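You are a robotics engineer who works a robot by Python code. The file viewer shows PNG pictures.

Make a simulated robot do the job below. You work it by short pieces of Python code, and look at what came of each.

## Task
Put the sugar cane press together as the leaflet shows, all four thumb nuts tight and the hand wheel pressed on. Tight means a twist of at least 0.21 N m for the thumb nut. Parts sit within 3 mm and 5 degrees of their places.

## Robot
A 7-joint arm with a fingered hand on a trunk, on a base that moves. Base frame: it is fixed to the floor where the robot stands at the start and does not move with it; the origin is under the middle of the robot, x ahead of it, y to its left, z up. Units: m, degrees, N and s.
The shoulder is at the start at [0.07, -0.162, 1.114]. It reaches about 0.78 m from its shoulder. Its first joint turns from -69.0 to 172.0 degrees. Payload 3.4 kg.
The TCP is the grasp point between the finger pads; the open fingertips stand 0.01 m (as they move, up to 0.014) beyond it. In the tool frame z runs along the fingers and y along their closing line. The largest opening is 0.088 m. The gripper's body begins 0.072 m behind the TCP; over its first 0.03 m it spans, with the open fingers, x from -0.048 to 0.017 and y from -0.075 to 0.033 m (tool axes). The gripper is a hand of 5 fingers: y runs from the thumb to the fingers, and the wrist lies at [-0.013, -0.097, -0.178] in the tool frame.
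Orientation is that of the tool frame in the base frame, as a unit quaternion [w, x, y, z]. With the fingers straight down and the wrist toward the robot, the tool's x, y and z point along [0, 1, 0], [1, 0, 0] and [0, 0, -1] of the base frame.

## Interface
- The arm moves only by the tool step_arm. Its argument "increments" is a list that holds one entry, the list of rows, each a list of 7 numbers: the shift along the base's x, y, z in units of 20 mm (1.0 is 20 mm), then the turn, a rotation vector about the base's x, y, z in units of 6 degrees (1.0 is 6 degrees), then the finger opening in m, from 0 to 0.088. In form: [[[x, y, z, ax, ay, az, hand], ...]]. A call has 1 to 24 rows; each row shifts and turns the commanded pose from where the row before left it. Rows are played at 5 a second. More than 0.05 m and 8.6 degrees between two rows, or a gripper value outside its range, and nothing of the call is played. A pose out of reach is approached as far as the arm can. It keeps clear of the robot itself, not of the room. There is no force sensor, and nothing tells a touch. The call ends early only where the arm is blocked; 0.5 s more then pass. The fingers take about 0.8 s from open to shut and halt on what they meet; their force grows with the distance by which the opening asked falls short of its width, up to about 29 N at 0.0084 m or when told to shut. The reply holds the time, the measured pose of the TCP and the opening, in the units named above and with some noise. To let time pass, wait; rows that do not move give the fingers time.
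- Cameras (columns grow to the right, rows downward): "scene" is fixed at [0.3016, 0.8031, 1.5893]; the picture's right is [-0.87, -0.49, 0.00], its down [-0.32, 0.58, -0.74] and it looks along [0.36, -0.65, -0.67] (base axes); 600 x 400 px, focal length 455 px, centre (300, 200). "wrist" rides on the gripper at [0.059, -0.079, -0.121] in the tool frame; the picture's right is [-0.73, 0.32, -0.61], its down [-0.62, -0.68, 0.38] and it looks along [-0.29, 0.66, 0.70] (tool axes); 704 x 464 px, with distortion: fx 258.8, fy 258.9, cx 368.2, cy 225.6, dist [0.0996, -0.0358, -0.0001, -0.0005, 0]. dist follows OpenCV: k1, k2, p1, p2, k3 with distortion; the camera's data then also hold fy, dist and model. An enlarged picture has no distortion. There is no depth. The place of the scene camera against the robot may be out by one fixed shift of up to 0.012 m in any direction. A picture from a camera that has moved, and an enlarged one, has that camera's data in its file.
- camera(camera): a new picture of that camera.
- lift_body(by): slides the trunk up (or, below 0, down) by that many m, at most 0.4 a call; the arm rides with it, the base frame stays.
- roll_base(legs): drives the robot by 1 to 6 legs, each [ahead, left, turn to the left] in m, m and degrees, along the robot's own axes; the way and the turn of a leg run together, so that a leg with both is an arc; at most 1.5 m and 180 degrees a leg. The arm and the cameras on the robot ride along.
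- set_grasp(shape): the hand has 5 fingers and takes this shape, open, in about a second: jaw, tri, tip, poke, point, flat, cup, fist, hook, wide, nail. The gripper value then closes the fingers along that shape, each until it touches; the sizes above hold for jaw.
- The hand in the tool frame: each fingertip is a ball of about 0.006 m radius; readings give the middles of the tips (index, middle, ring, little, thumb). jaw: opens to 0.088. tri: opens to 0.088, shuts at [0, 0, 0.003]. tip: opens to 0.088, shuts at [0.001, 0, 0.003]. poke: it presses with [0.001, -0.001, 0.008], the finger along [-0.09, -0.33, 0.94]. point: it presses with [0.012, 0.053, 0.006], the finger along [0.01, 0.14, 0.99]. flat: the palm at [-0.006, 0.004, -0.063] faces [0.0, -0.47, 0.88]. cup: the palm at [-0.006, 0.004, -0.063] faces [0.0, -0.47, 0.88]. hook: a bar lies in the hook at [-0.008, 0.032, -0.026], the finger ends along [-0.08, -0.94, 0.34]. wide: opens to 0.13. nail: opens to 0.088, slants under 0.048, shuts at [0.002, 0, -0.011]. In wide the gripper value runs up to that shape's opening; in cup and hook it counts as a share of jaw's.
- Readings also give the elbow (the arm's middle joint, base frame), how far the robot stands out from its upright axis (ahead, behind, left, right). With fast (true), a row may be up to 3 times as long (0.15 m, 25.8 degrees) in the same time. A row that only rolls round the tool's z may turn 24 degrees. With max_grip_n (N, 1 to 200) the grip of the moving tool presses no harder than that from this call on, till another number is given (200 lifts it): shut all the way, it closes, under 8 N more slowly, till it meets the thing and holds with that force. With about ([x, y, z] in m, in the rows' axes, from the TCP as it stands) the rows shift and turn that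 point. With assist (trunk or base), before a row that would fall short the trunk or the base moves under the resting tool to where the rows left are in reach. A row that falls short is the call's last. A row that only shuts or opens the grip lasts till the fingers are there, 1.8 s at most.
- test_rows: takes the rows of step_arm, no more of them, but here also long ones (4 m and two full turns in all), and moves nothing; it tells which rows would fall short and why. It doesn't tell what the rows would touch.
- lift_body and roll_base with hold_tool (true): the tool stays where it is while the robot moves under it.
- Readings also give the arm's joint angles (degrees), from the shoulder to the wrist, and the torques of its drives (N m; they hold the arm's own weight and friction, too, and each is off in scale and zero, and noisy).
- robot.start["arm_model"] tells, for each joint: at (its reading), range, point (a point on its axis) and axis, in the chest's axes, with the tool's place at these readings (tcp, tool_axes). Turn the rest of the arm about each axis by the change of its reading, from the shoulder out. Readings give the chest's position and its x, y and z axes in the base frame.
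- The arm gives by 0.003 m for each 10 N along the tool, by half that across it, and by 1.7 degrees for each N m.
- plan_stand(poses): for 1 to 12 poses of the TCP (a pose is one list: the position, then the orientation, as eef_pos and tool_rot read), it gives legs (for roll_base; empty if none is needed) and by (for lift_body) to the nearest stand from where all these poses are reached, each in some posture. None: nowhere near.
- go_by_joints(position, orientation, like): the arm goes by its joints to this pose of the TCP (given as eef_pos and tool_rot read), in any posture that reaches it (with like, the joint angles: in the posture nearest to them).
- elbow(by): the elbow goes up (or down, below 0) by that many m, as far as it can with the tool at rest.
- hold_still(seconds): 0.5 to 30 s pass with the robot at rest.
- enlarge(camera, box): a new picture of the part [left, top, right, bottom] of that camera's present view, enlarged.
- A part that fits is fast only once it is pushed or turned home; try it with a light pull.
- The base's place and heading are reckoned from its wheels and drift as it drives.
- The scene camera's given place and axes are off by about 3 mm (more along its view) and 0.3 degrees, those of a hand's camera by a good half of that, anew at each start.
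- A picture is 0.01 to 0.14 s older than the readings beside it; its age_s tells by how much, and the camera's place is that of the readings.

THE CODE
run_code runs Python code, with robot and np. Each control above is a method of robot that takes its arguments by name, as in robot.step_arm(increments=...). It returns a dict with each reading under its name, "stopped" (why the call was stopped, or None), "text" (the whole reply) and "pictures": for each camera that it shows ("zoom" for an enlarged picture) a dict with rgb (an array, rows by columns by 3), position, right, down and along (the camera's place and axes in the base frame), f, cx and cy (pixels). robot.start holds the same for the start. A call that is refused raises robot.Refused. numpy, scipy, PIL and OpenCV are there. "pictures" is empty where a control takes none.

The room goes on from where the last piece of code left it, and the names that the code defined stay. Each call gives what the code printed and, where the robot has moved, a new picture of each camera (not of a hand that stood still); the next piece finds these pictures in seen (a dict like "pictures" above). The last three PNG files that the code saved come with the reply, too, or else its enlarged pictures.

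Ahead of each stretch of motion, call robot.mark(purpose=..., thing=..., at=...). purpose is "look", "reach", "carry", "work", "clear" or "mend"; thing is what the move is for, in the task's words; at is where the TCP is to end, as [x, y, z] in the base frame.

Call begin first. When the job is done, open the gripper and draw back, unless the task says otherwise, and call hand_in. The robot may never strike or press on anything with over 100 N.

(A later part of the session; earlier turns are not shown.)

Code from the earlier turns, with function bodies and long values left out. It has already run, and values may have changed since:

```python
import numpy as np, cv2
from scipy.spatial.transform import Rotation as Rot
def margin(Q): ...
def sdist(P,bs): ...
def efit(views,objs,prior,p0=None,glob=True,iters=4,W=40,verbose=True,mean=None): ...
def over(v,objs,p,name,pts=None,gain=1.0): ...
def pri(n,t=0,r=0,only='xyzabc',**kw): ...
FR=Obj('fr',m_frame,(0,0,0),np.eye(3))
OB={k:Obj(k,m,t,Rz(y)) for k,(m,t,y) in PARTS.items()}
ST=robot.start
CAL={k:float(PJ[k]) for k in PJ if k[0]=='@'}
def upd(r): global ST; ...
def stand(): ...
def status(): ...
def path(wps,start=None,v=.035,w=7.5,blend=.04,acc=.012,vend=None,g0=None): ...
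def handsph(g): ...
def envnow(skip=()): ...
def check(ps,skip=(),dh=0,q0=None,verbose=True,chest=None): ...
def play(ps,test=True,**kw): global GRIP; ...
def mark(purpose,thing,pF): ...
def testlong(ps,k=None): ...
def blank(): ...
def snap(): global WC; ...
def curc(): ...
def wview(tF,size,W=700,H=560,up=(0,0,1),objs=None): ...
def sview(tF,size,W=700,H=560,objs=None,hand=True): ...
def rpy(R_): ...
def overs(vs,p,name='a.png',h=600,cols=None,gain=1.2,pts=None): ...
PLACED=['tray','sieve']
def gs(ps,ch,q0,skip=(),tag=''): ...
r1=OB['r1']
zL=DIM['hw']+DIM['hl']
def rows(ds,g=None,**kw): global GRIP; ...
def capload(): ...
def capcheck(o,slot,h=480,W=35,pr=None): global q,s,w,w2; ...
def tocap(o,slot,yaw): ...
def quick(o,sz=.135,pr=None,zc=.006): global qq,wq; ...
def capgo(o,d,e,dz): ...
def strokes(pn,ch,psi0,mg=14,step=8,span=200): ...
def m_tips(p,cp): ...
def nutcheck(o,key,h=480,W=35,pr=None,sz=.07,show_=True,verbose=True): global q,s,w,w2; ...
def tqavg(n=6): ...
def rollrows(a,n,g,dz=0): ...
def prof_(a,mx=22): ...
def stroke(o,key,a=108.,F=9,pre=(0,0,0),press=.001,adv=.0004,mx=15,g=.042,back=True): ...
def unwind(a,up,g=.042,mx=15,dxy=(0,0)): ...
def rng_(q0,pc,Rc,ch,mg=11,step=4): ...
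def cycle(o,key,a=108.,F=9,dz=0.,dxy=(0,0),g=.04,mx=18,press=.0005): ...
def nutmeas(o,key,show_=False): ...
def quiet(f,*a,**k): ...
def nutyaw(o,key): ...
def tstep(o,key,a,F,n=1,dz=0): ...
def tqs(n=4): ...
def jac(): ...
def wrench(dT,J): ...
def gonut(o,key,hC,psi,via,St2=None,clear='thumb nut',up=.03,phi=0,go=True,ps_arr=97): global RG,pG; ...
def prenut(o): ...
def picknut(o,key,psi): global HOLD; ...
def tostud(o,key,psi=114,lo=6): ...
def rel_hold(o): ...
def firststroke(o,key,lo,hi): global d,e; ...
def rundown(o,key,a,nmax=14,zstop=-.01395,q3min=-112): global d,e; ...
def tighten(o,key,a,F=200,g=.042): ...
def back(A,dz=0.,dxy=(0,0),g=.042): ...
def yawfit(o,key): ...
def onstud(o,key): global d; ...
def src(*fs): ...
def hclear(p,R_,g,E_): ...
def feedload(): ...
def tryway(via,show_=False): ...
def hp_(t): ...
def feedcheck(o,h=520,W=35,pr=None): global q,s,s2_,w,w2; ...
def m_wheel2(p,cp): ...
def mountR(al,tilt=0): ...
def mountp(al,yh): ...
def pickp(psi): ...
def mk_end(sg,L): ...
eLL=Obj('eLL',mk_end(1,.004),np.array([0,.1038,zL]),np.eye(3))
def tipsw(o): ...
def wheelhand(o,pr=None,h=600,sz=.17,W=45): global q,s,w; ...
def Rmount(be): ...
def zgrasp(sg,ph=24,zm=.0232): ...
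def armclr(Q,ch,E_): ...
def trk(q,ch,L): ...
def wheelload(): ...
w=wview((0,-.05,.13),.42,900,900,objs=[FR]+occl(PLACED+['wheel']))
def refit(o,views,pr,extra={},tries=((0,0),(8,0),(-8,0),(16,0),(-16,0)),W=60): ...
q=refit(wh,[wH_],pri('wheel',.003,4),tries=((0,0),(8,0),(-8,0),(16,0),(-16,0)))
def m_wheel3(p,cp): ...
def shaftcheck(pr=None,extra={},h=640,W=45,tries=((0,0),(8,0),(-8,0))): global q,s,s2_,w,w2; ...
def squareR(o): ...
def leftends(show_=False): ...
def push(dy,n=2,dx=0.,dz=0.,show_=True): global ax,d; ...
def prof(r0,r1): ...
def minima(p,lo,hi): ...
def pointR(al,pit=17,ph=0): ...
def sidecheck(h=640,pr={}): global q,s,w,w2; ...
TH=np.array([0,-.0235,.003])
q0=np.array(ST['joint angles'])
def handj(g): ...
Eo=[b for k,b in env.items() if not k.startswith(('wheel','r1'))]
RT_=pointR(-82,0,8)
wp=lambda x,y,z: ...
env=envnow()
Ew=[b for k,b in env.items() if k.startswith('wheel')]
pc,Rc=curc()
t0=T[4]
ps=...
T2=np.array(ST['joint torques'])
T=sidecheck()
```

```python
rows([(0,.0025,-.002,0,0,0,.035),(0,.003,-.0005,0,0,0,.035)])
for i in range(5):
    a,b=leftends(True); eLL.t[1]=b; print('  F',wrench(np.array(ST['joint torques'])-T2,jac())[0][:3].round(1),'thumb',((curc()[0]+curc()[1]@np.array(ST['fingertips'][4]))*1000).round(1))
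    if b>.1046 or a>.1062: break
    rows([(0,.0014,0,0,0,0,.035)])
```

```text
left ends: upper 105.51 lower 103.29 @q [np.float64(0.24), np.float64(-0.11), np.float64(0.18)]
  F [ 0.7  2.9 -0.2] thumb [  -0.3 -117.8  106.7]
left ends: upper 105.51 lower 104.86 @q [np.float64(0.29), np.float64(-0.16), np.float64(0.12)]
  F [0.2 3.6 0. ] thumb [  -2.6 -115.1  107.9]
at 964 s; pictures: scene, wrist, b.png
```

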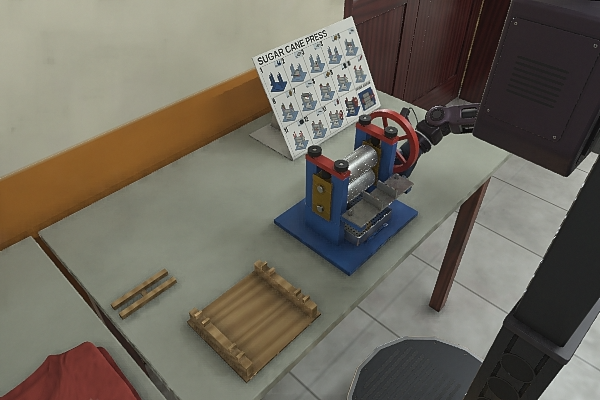

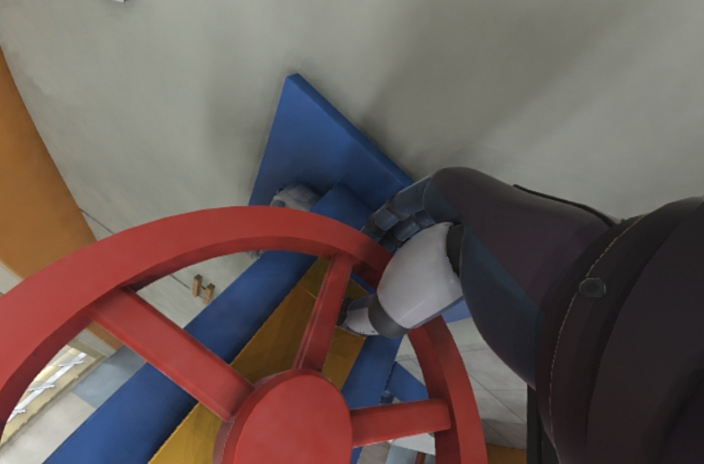

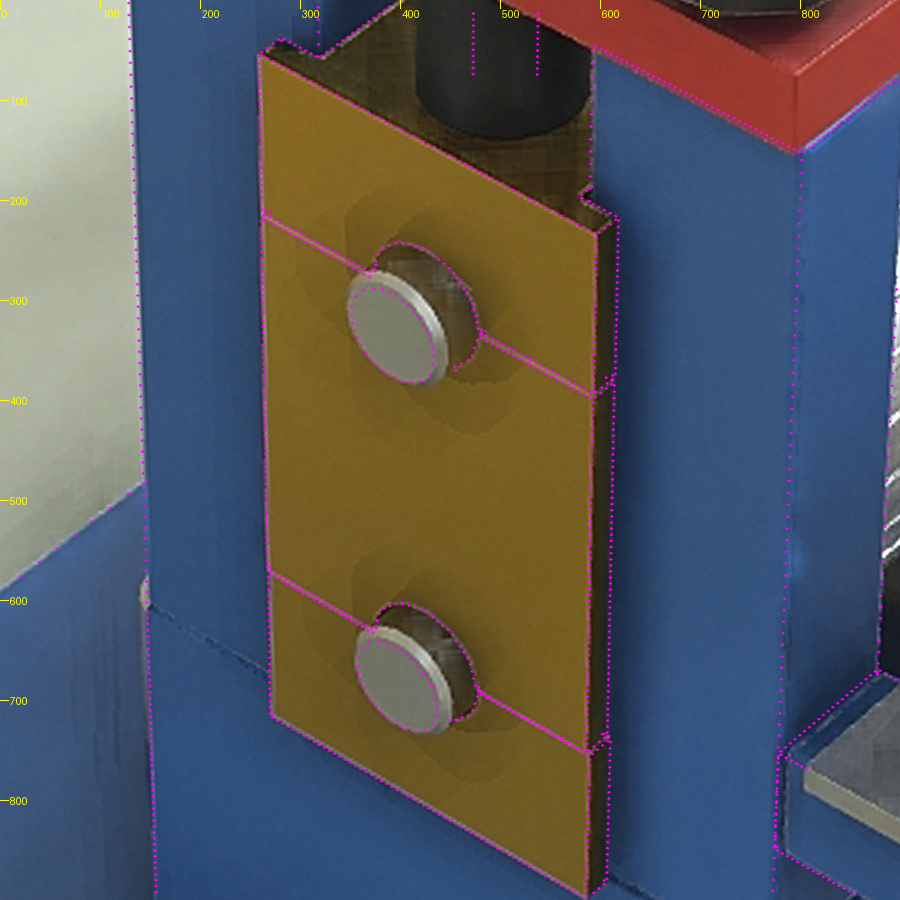

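```python
pc,Rc=curc(); pE=pc+[-.075,-.135,.07]; RE=pointR(-75,0,22)
mark('clear','lower roller',pE)
ps=path([(pc+[-.001,-.018,.003],Rc,.035,.014),(pc+[-.003,-.075,.004],Rc,.04,.024),(pE,RE,.088,.035)],start=(pc,Rc),acc=.008,blend=.015,g0=.035)
print([round(float((sdist(handj(a[2])[:,:3]@a[1].T+a[0],Ew)-handj(a[2])[:,3]).min()),3) for a in ps]); gs(ps,stand(),np.array(ST['joint angles'])); check(ps,['wheel']); testlong(ps)
ok=play(ps); snap(); status(); leftends(True)
```

```text
[0.006, 0.006, 0.007, 0.01, 0.025, 0.04, 0.05, 0.067, 0.079, 0.086, 0.09]
           margin  25@4/10 j6 step 10 q4min  84  [-37.  52.   2. 104. 119. -44.  67.]
rows 10 margin 27 bad [] {'fing': (0.0018, 'r11', 0), 'wrist': (0.4603, 'wallback', 0)} q [-37.  53.   1. 104. 121. -42.  66.]
every row is in reach

t 966.6 tcp [-0.073  -0.2504  0.1522] ang [  0.5  -75.4  112.09] open 0.0869 q [-35.7, 53.3, -0.1, 103.9, 119.7, -42.5, 66.7] elbow [-0.399 -0.429  0.362] chest [-0.371 -0.026  0.53 ] -1.6 stopped None
left ends: upper 105.50 lower 105.13 @q [np.float64(0.41), np.float64(-0.28), np.float64(-0.01)]
at 967 s; pictures: scene, wrist, b.png
```

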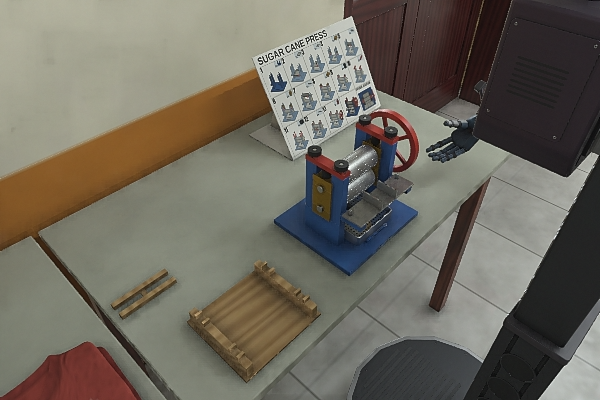

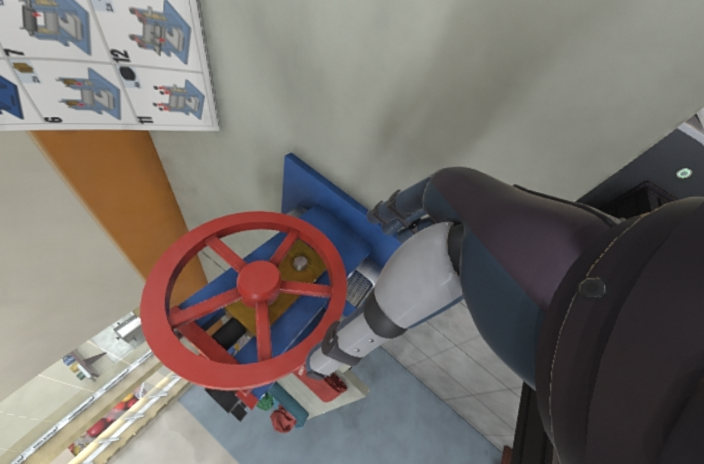

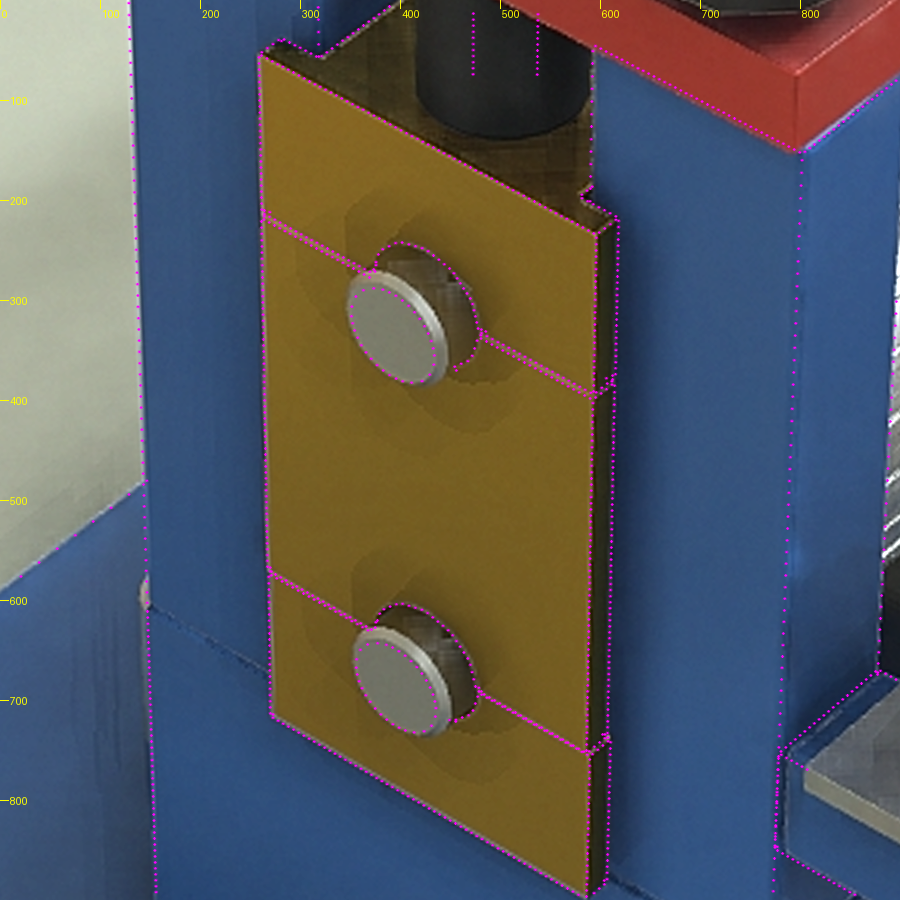

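```python
r1.t=np.array([0,-.0004,zL])
ALL=[OB[k] for k in PLACED]
for o in ALL: print(o.n,(o.t*1000).round(1),rpy(o.R))
vs=[sview((-.06,0,.05),.22,1000,800,objs=[FR]+ALL),sview((0,.07,.17),.17,1000,900,objs=[FR]+ALL),sview((0,-.09,.17),.22,1000,900,objs=[FR]+ALL)]
for v in vs: v['cg']=v['cg']+[('@q',np.eye(3))]
wv=wview((-.01,-.09,.13),.30,1100,1100,objs=[FR]+ALL)
pr={**pri('@r',.002,.15,c=.25),**pri('@q',.0005,0)}
for o in ALL:
    if o.n in('tray','sieve','feed'): pr.update(pri(o.n,.001,.6))
    elif o.n[:3]=='nut': pr.update(pri(o.n,.0004,0,z=.0006,c=4))
    elif o.n=='wheel': pr.update(pri(o.n,.001,1))
    else: pr.update(pri(o.n,.0006,0))
qq=efit(vs+[wv],None,pr,p0=CAL,W=25,verbose=False)
print('---')
for o in ALL:
    t,R_=o.pose(qq); print(o.n,(t*1000).round(1),'d',((t-o.t)*1000).round(1),'rot',np.degrees(Rot.from_matrix(R_@o.R.T).as_rotvec()).round(1))
overs(vs[:2],qq,'a.png',h=720,gain=1.4); overs([vs[2],wv],qq,'b.png',h=800,gain=1.3)
```

```text
tray [-0.7 -0.3 13.1] [0. 0. 0.]
sieve [-0.5 -0.4 15.8] [0. 0. 0.]
lowB [-0.2 85.1 79.6] [  -0.27    0.09 -179.56]
lowA [  0.  -85.   79.7] [ 0.54 -0.16 -0.35]
r1 [  0.   -0.4 103.9] [0. 0. 0.]
midB [  0.   84.7 104.3] [0. 0. 0.]
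midA [  0.  -84.7 104.3] [0. 0. 0.]
r2 [  0.   -0.2 161.5] [0. 0. 0.]
topA [ -0.3 -85.  162.8] [0. 0. 0.]
topB [ -0.3  85.  162.8] [  0.   0. 180.]
spr1 [ -0.7  85.  187.5] [0. 0. 0.]
spr2 [ -0.2 -85.  187.5] [0. 0. 0.]
capR [  0.4 -85.  210.1] [  0.   0. 180.]
capL [  0.2  83.9 210.4] [ 0.35  0.14 -0.48]
nut4 [ 35.9  84.5 222.1] [   0.      0.   -171.92]
nut3 [-36.2  84.6 222.3] [0.   0.   6.14]
nut2 [ 35.8 -84.6 222.3] [  0.     0.   -48.83]
nut1 [-36.3 -85.  221.7] [ 0.    0.   26.19]
feed [-83.7   0.7 118.3] [0.02 0.13 0.13]
wheel [  -0.5 -126.7  162.2] [90.04 73.71  0.03]
---
tray [-1.3 -0.4 13.3] d [-0.6 -0.1  0.3] rot [0.1 0.4 0.3]
sieve [-0.4 -1.  16.6] d [ 0.1 -0.6  0.8] rot [0.4 0.4 0. ]
lowB [-0.2 85.2 79.4] d [ 0.   0.1 -0.2] rot [0. 0. 0.]
lowA [ -0.5 -85.   80. ] d [-0.6 -0.   0.3] rot [0. 0. 0.]
r1 [  0.7  -0.3 104.3] d [0.7 0.1 0.4] rot [0. 0. 0.]
midB [  0.2  84.9 104.3] d [0.2 0.2 0. ] rot [0. 0. 0.]
midA [  0.  -85.  104.6] d [ 0.  -0.3  0.3] rot [0. 0. 0.]
r2 [  0.9  -0.5 160.9] d [ 0.9 -0.3 -0.6] rot [0. 0. 0.]
topA [ -0.1 -85.3 163.1] d [ 0.2 -0.3  0.3] rot [0. 0. 0.]
topB [ -0.1  85.2 162.9] d [0.2 0.2 0.1] rot [0. 0. 0.]
spr1 [ -0.3  85.5 187.4] d [ 0.4  0.5 -0.1] rot [0. 0. 0.]
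spr2 [  0.1 -85.  187.5] d [0.3 0.  0. ] rot [0. 0. 0.]
capR [  0.6 -85.  210.5] d [0.2 0.  0.4] rot [0. 0. 0.]
capL [  0.2  84.  210.5] d [-0.   0.1  0. ] rot [0. 0. 0.]
nut4 [ 36.   84.6 222.1] d [0.1 0.1 0. ] rot [0.  0.  0.8]
nut3 [-36.   84.5 222.3] d [ 0.2 -0.1 -0.1] rot [0.  0.  0.9]
nut2 [ 36.2 -85.1 222.1] d [ 0.4 -0.5 -0.1] rot [0.  0.  0.2]
nut1 [-36.  -85.1 222.2] d [ 0.3 -0.1  0.5] rot [ 0.   0.  -1.7]
feed [-83.5   0.2 117.6] d [ 0.2 -0.4 -0.8] rot [-0.2 -0.5 -0. ]
wheel [  -0.3 -127.1  162.5] d [ 0.1 -0.4  0.3] rot [0.  0.1 0.1]
at 967 s; pictures: a.png, b.png
```

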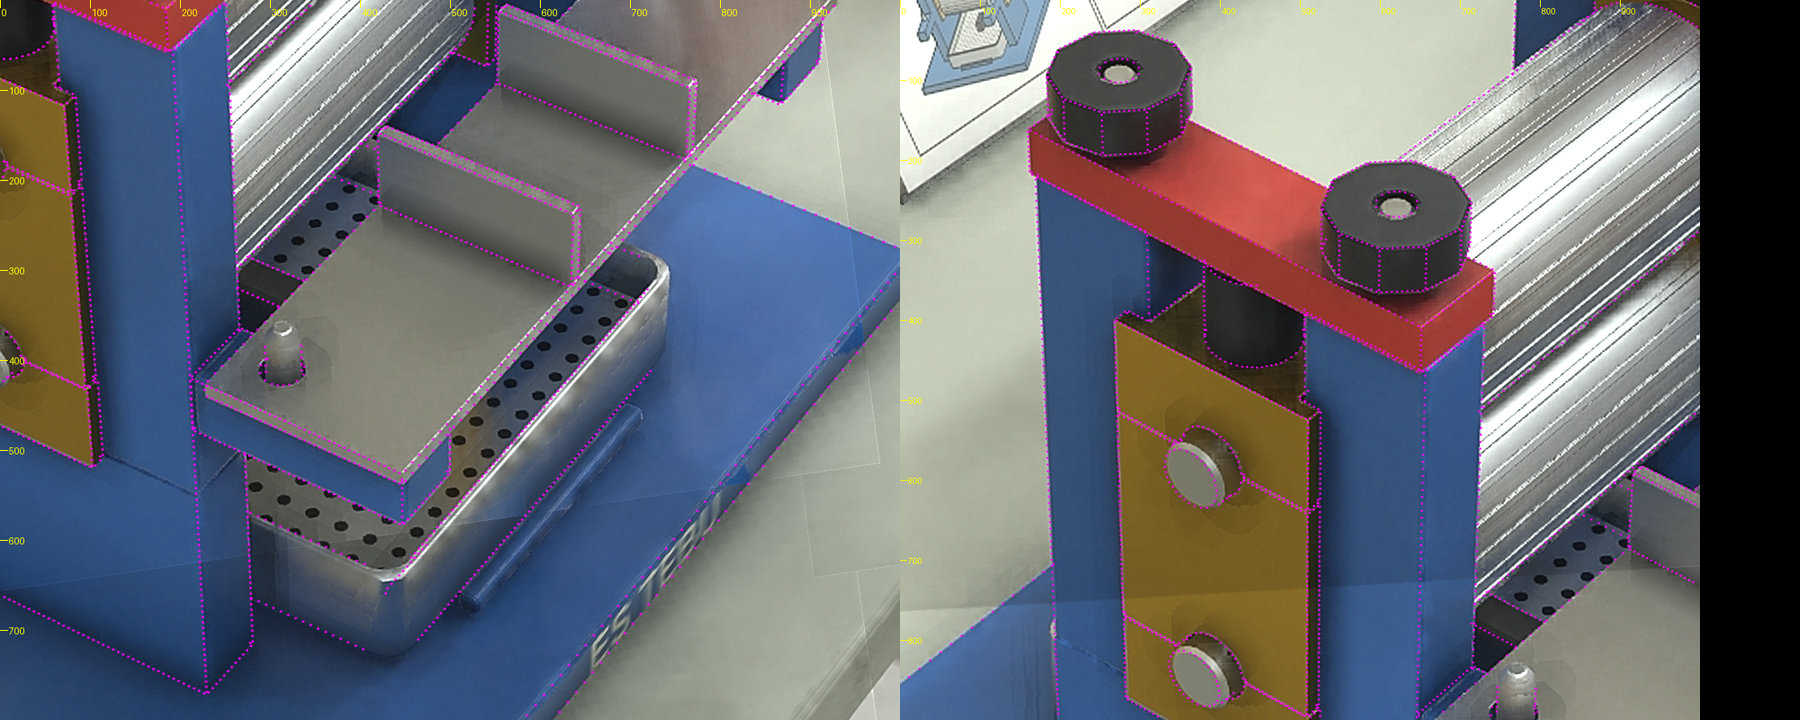

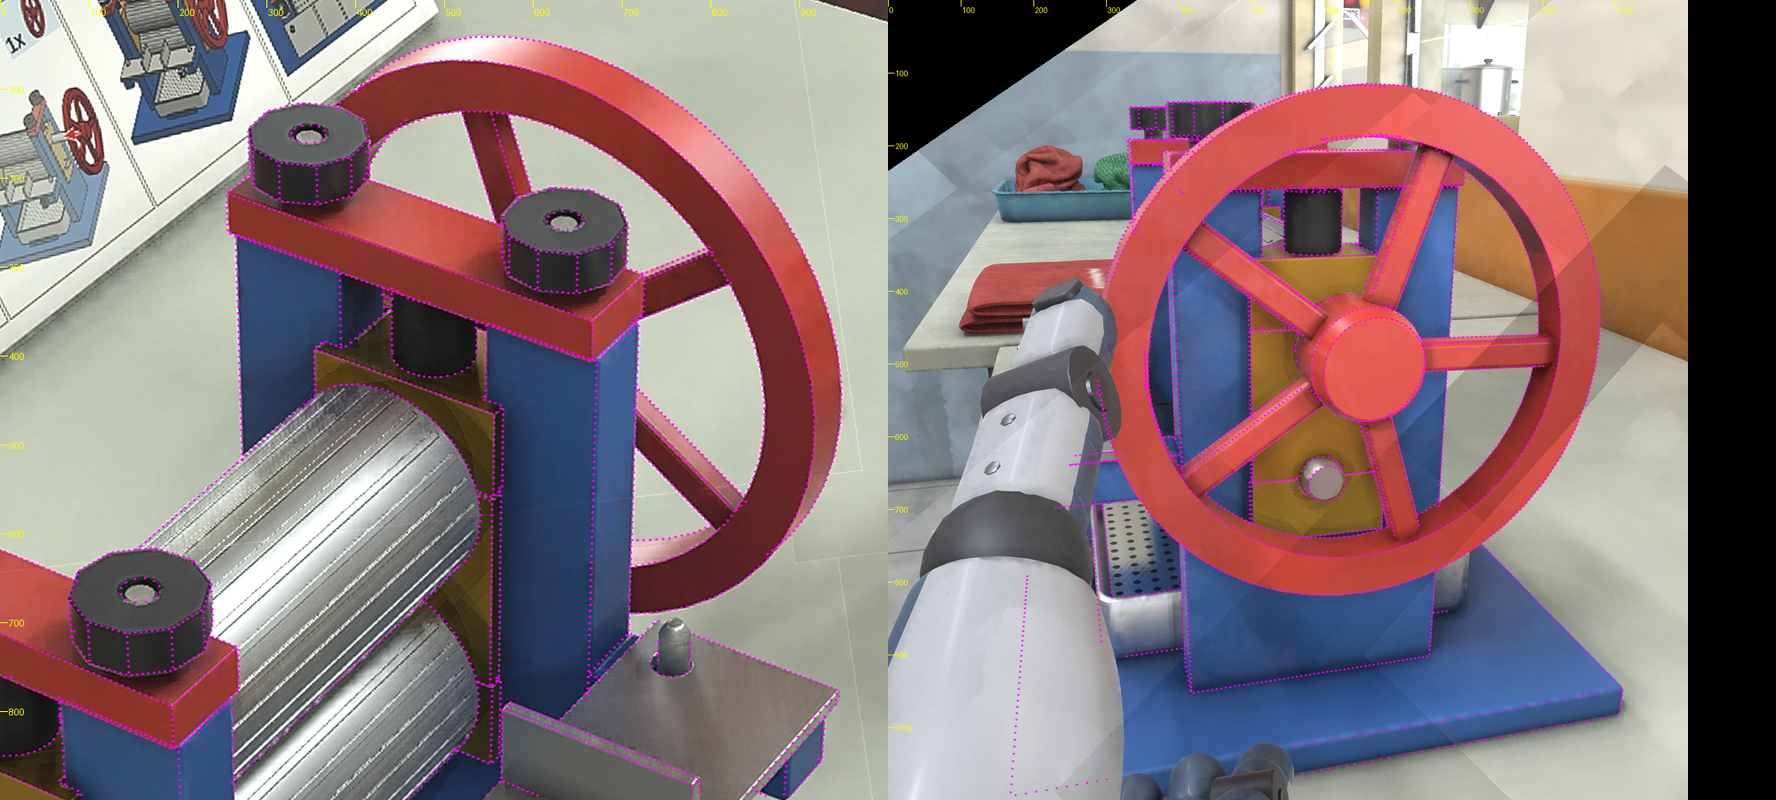

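Request:
hand_in()

```text
Handed in.
```

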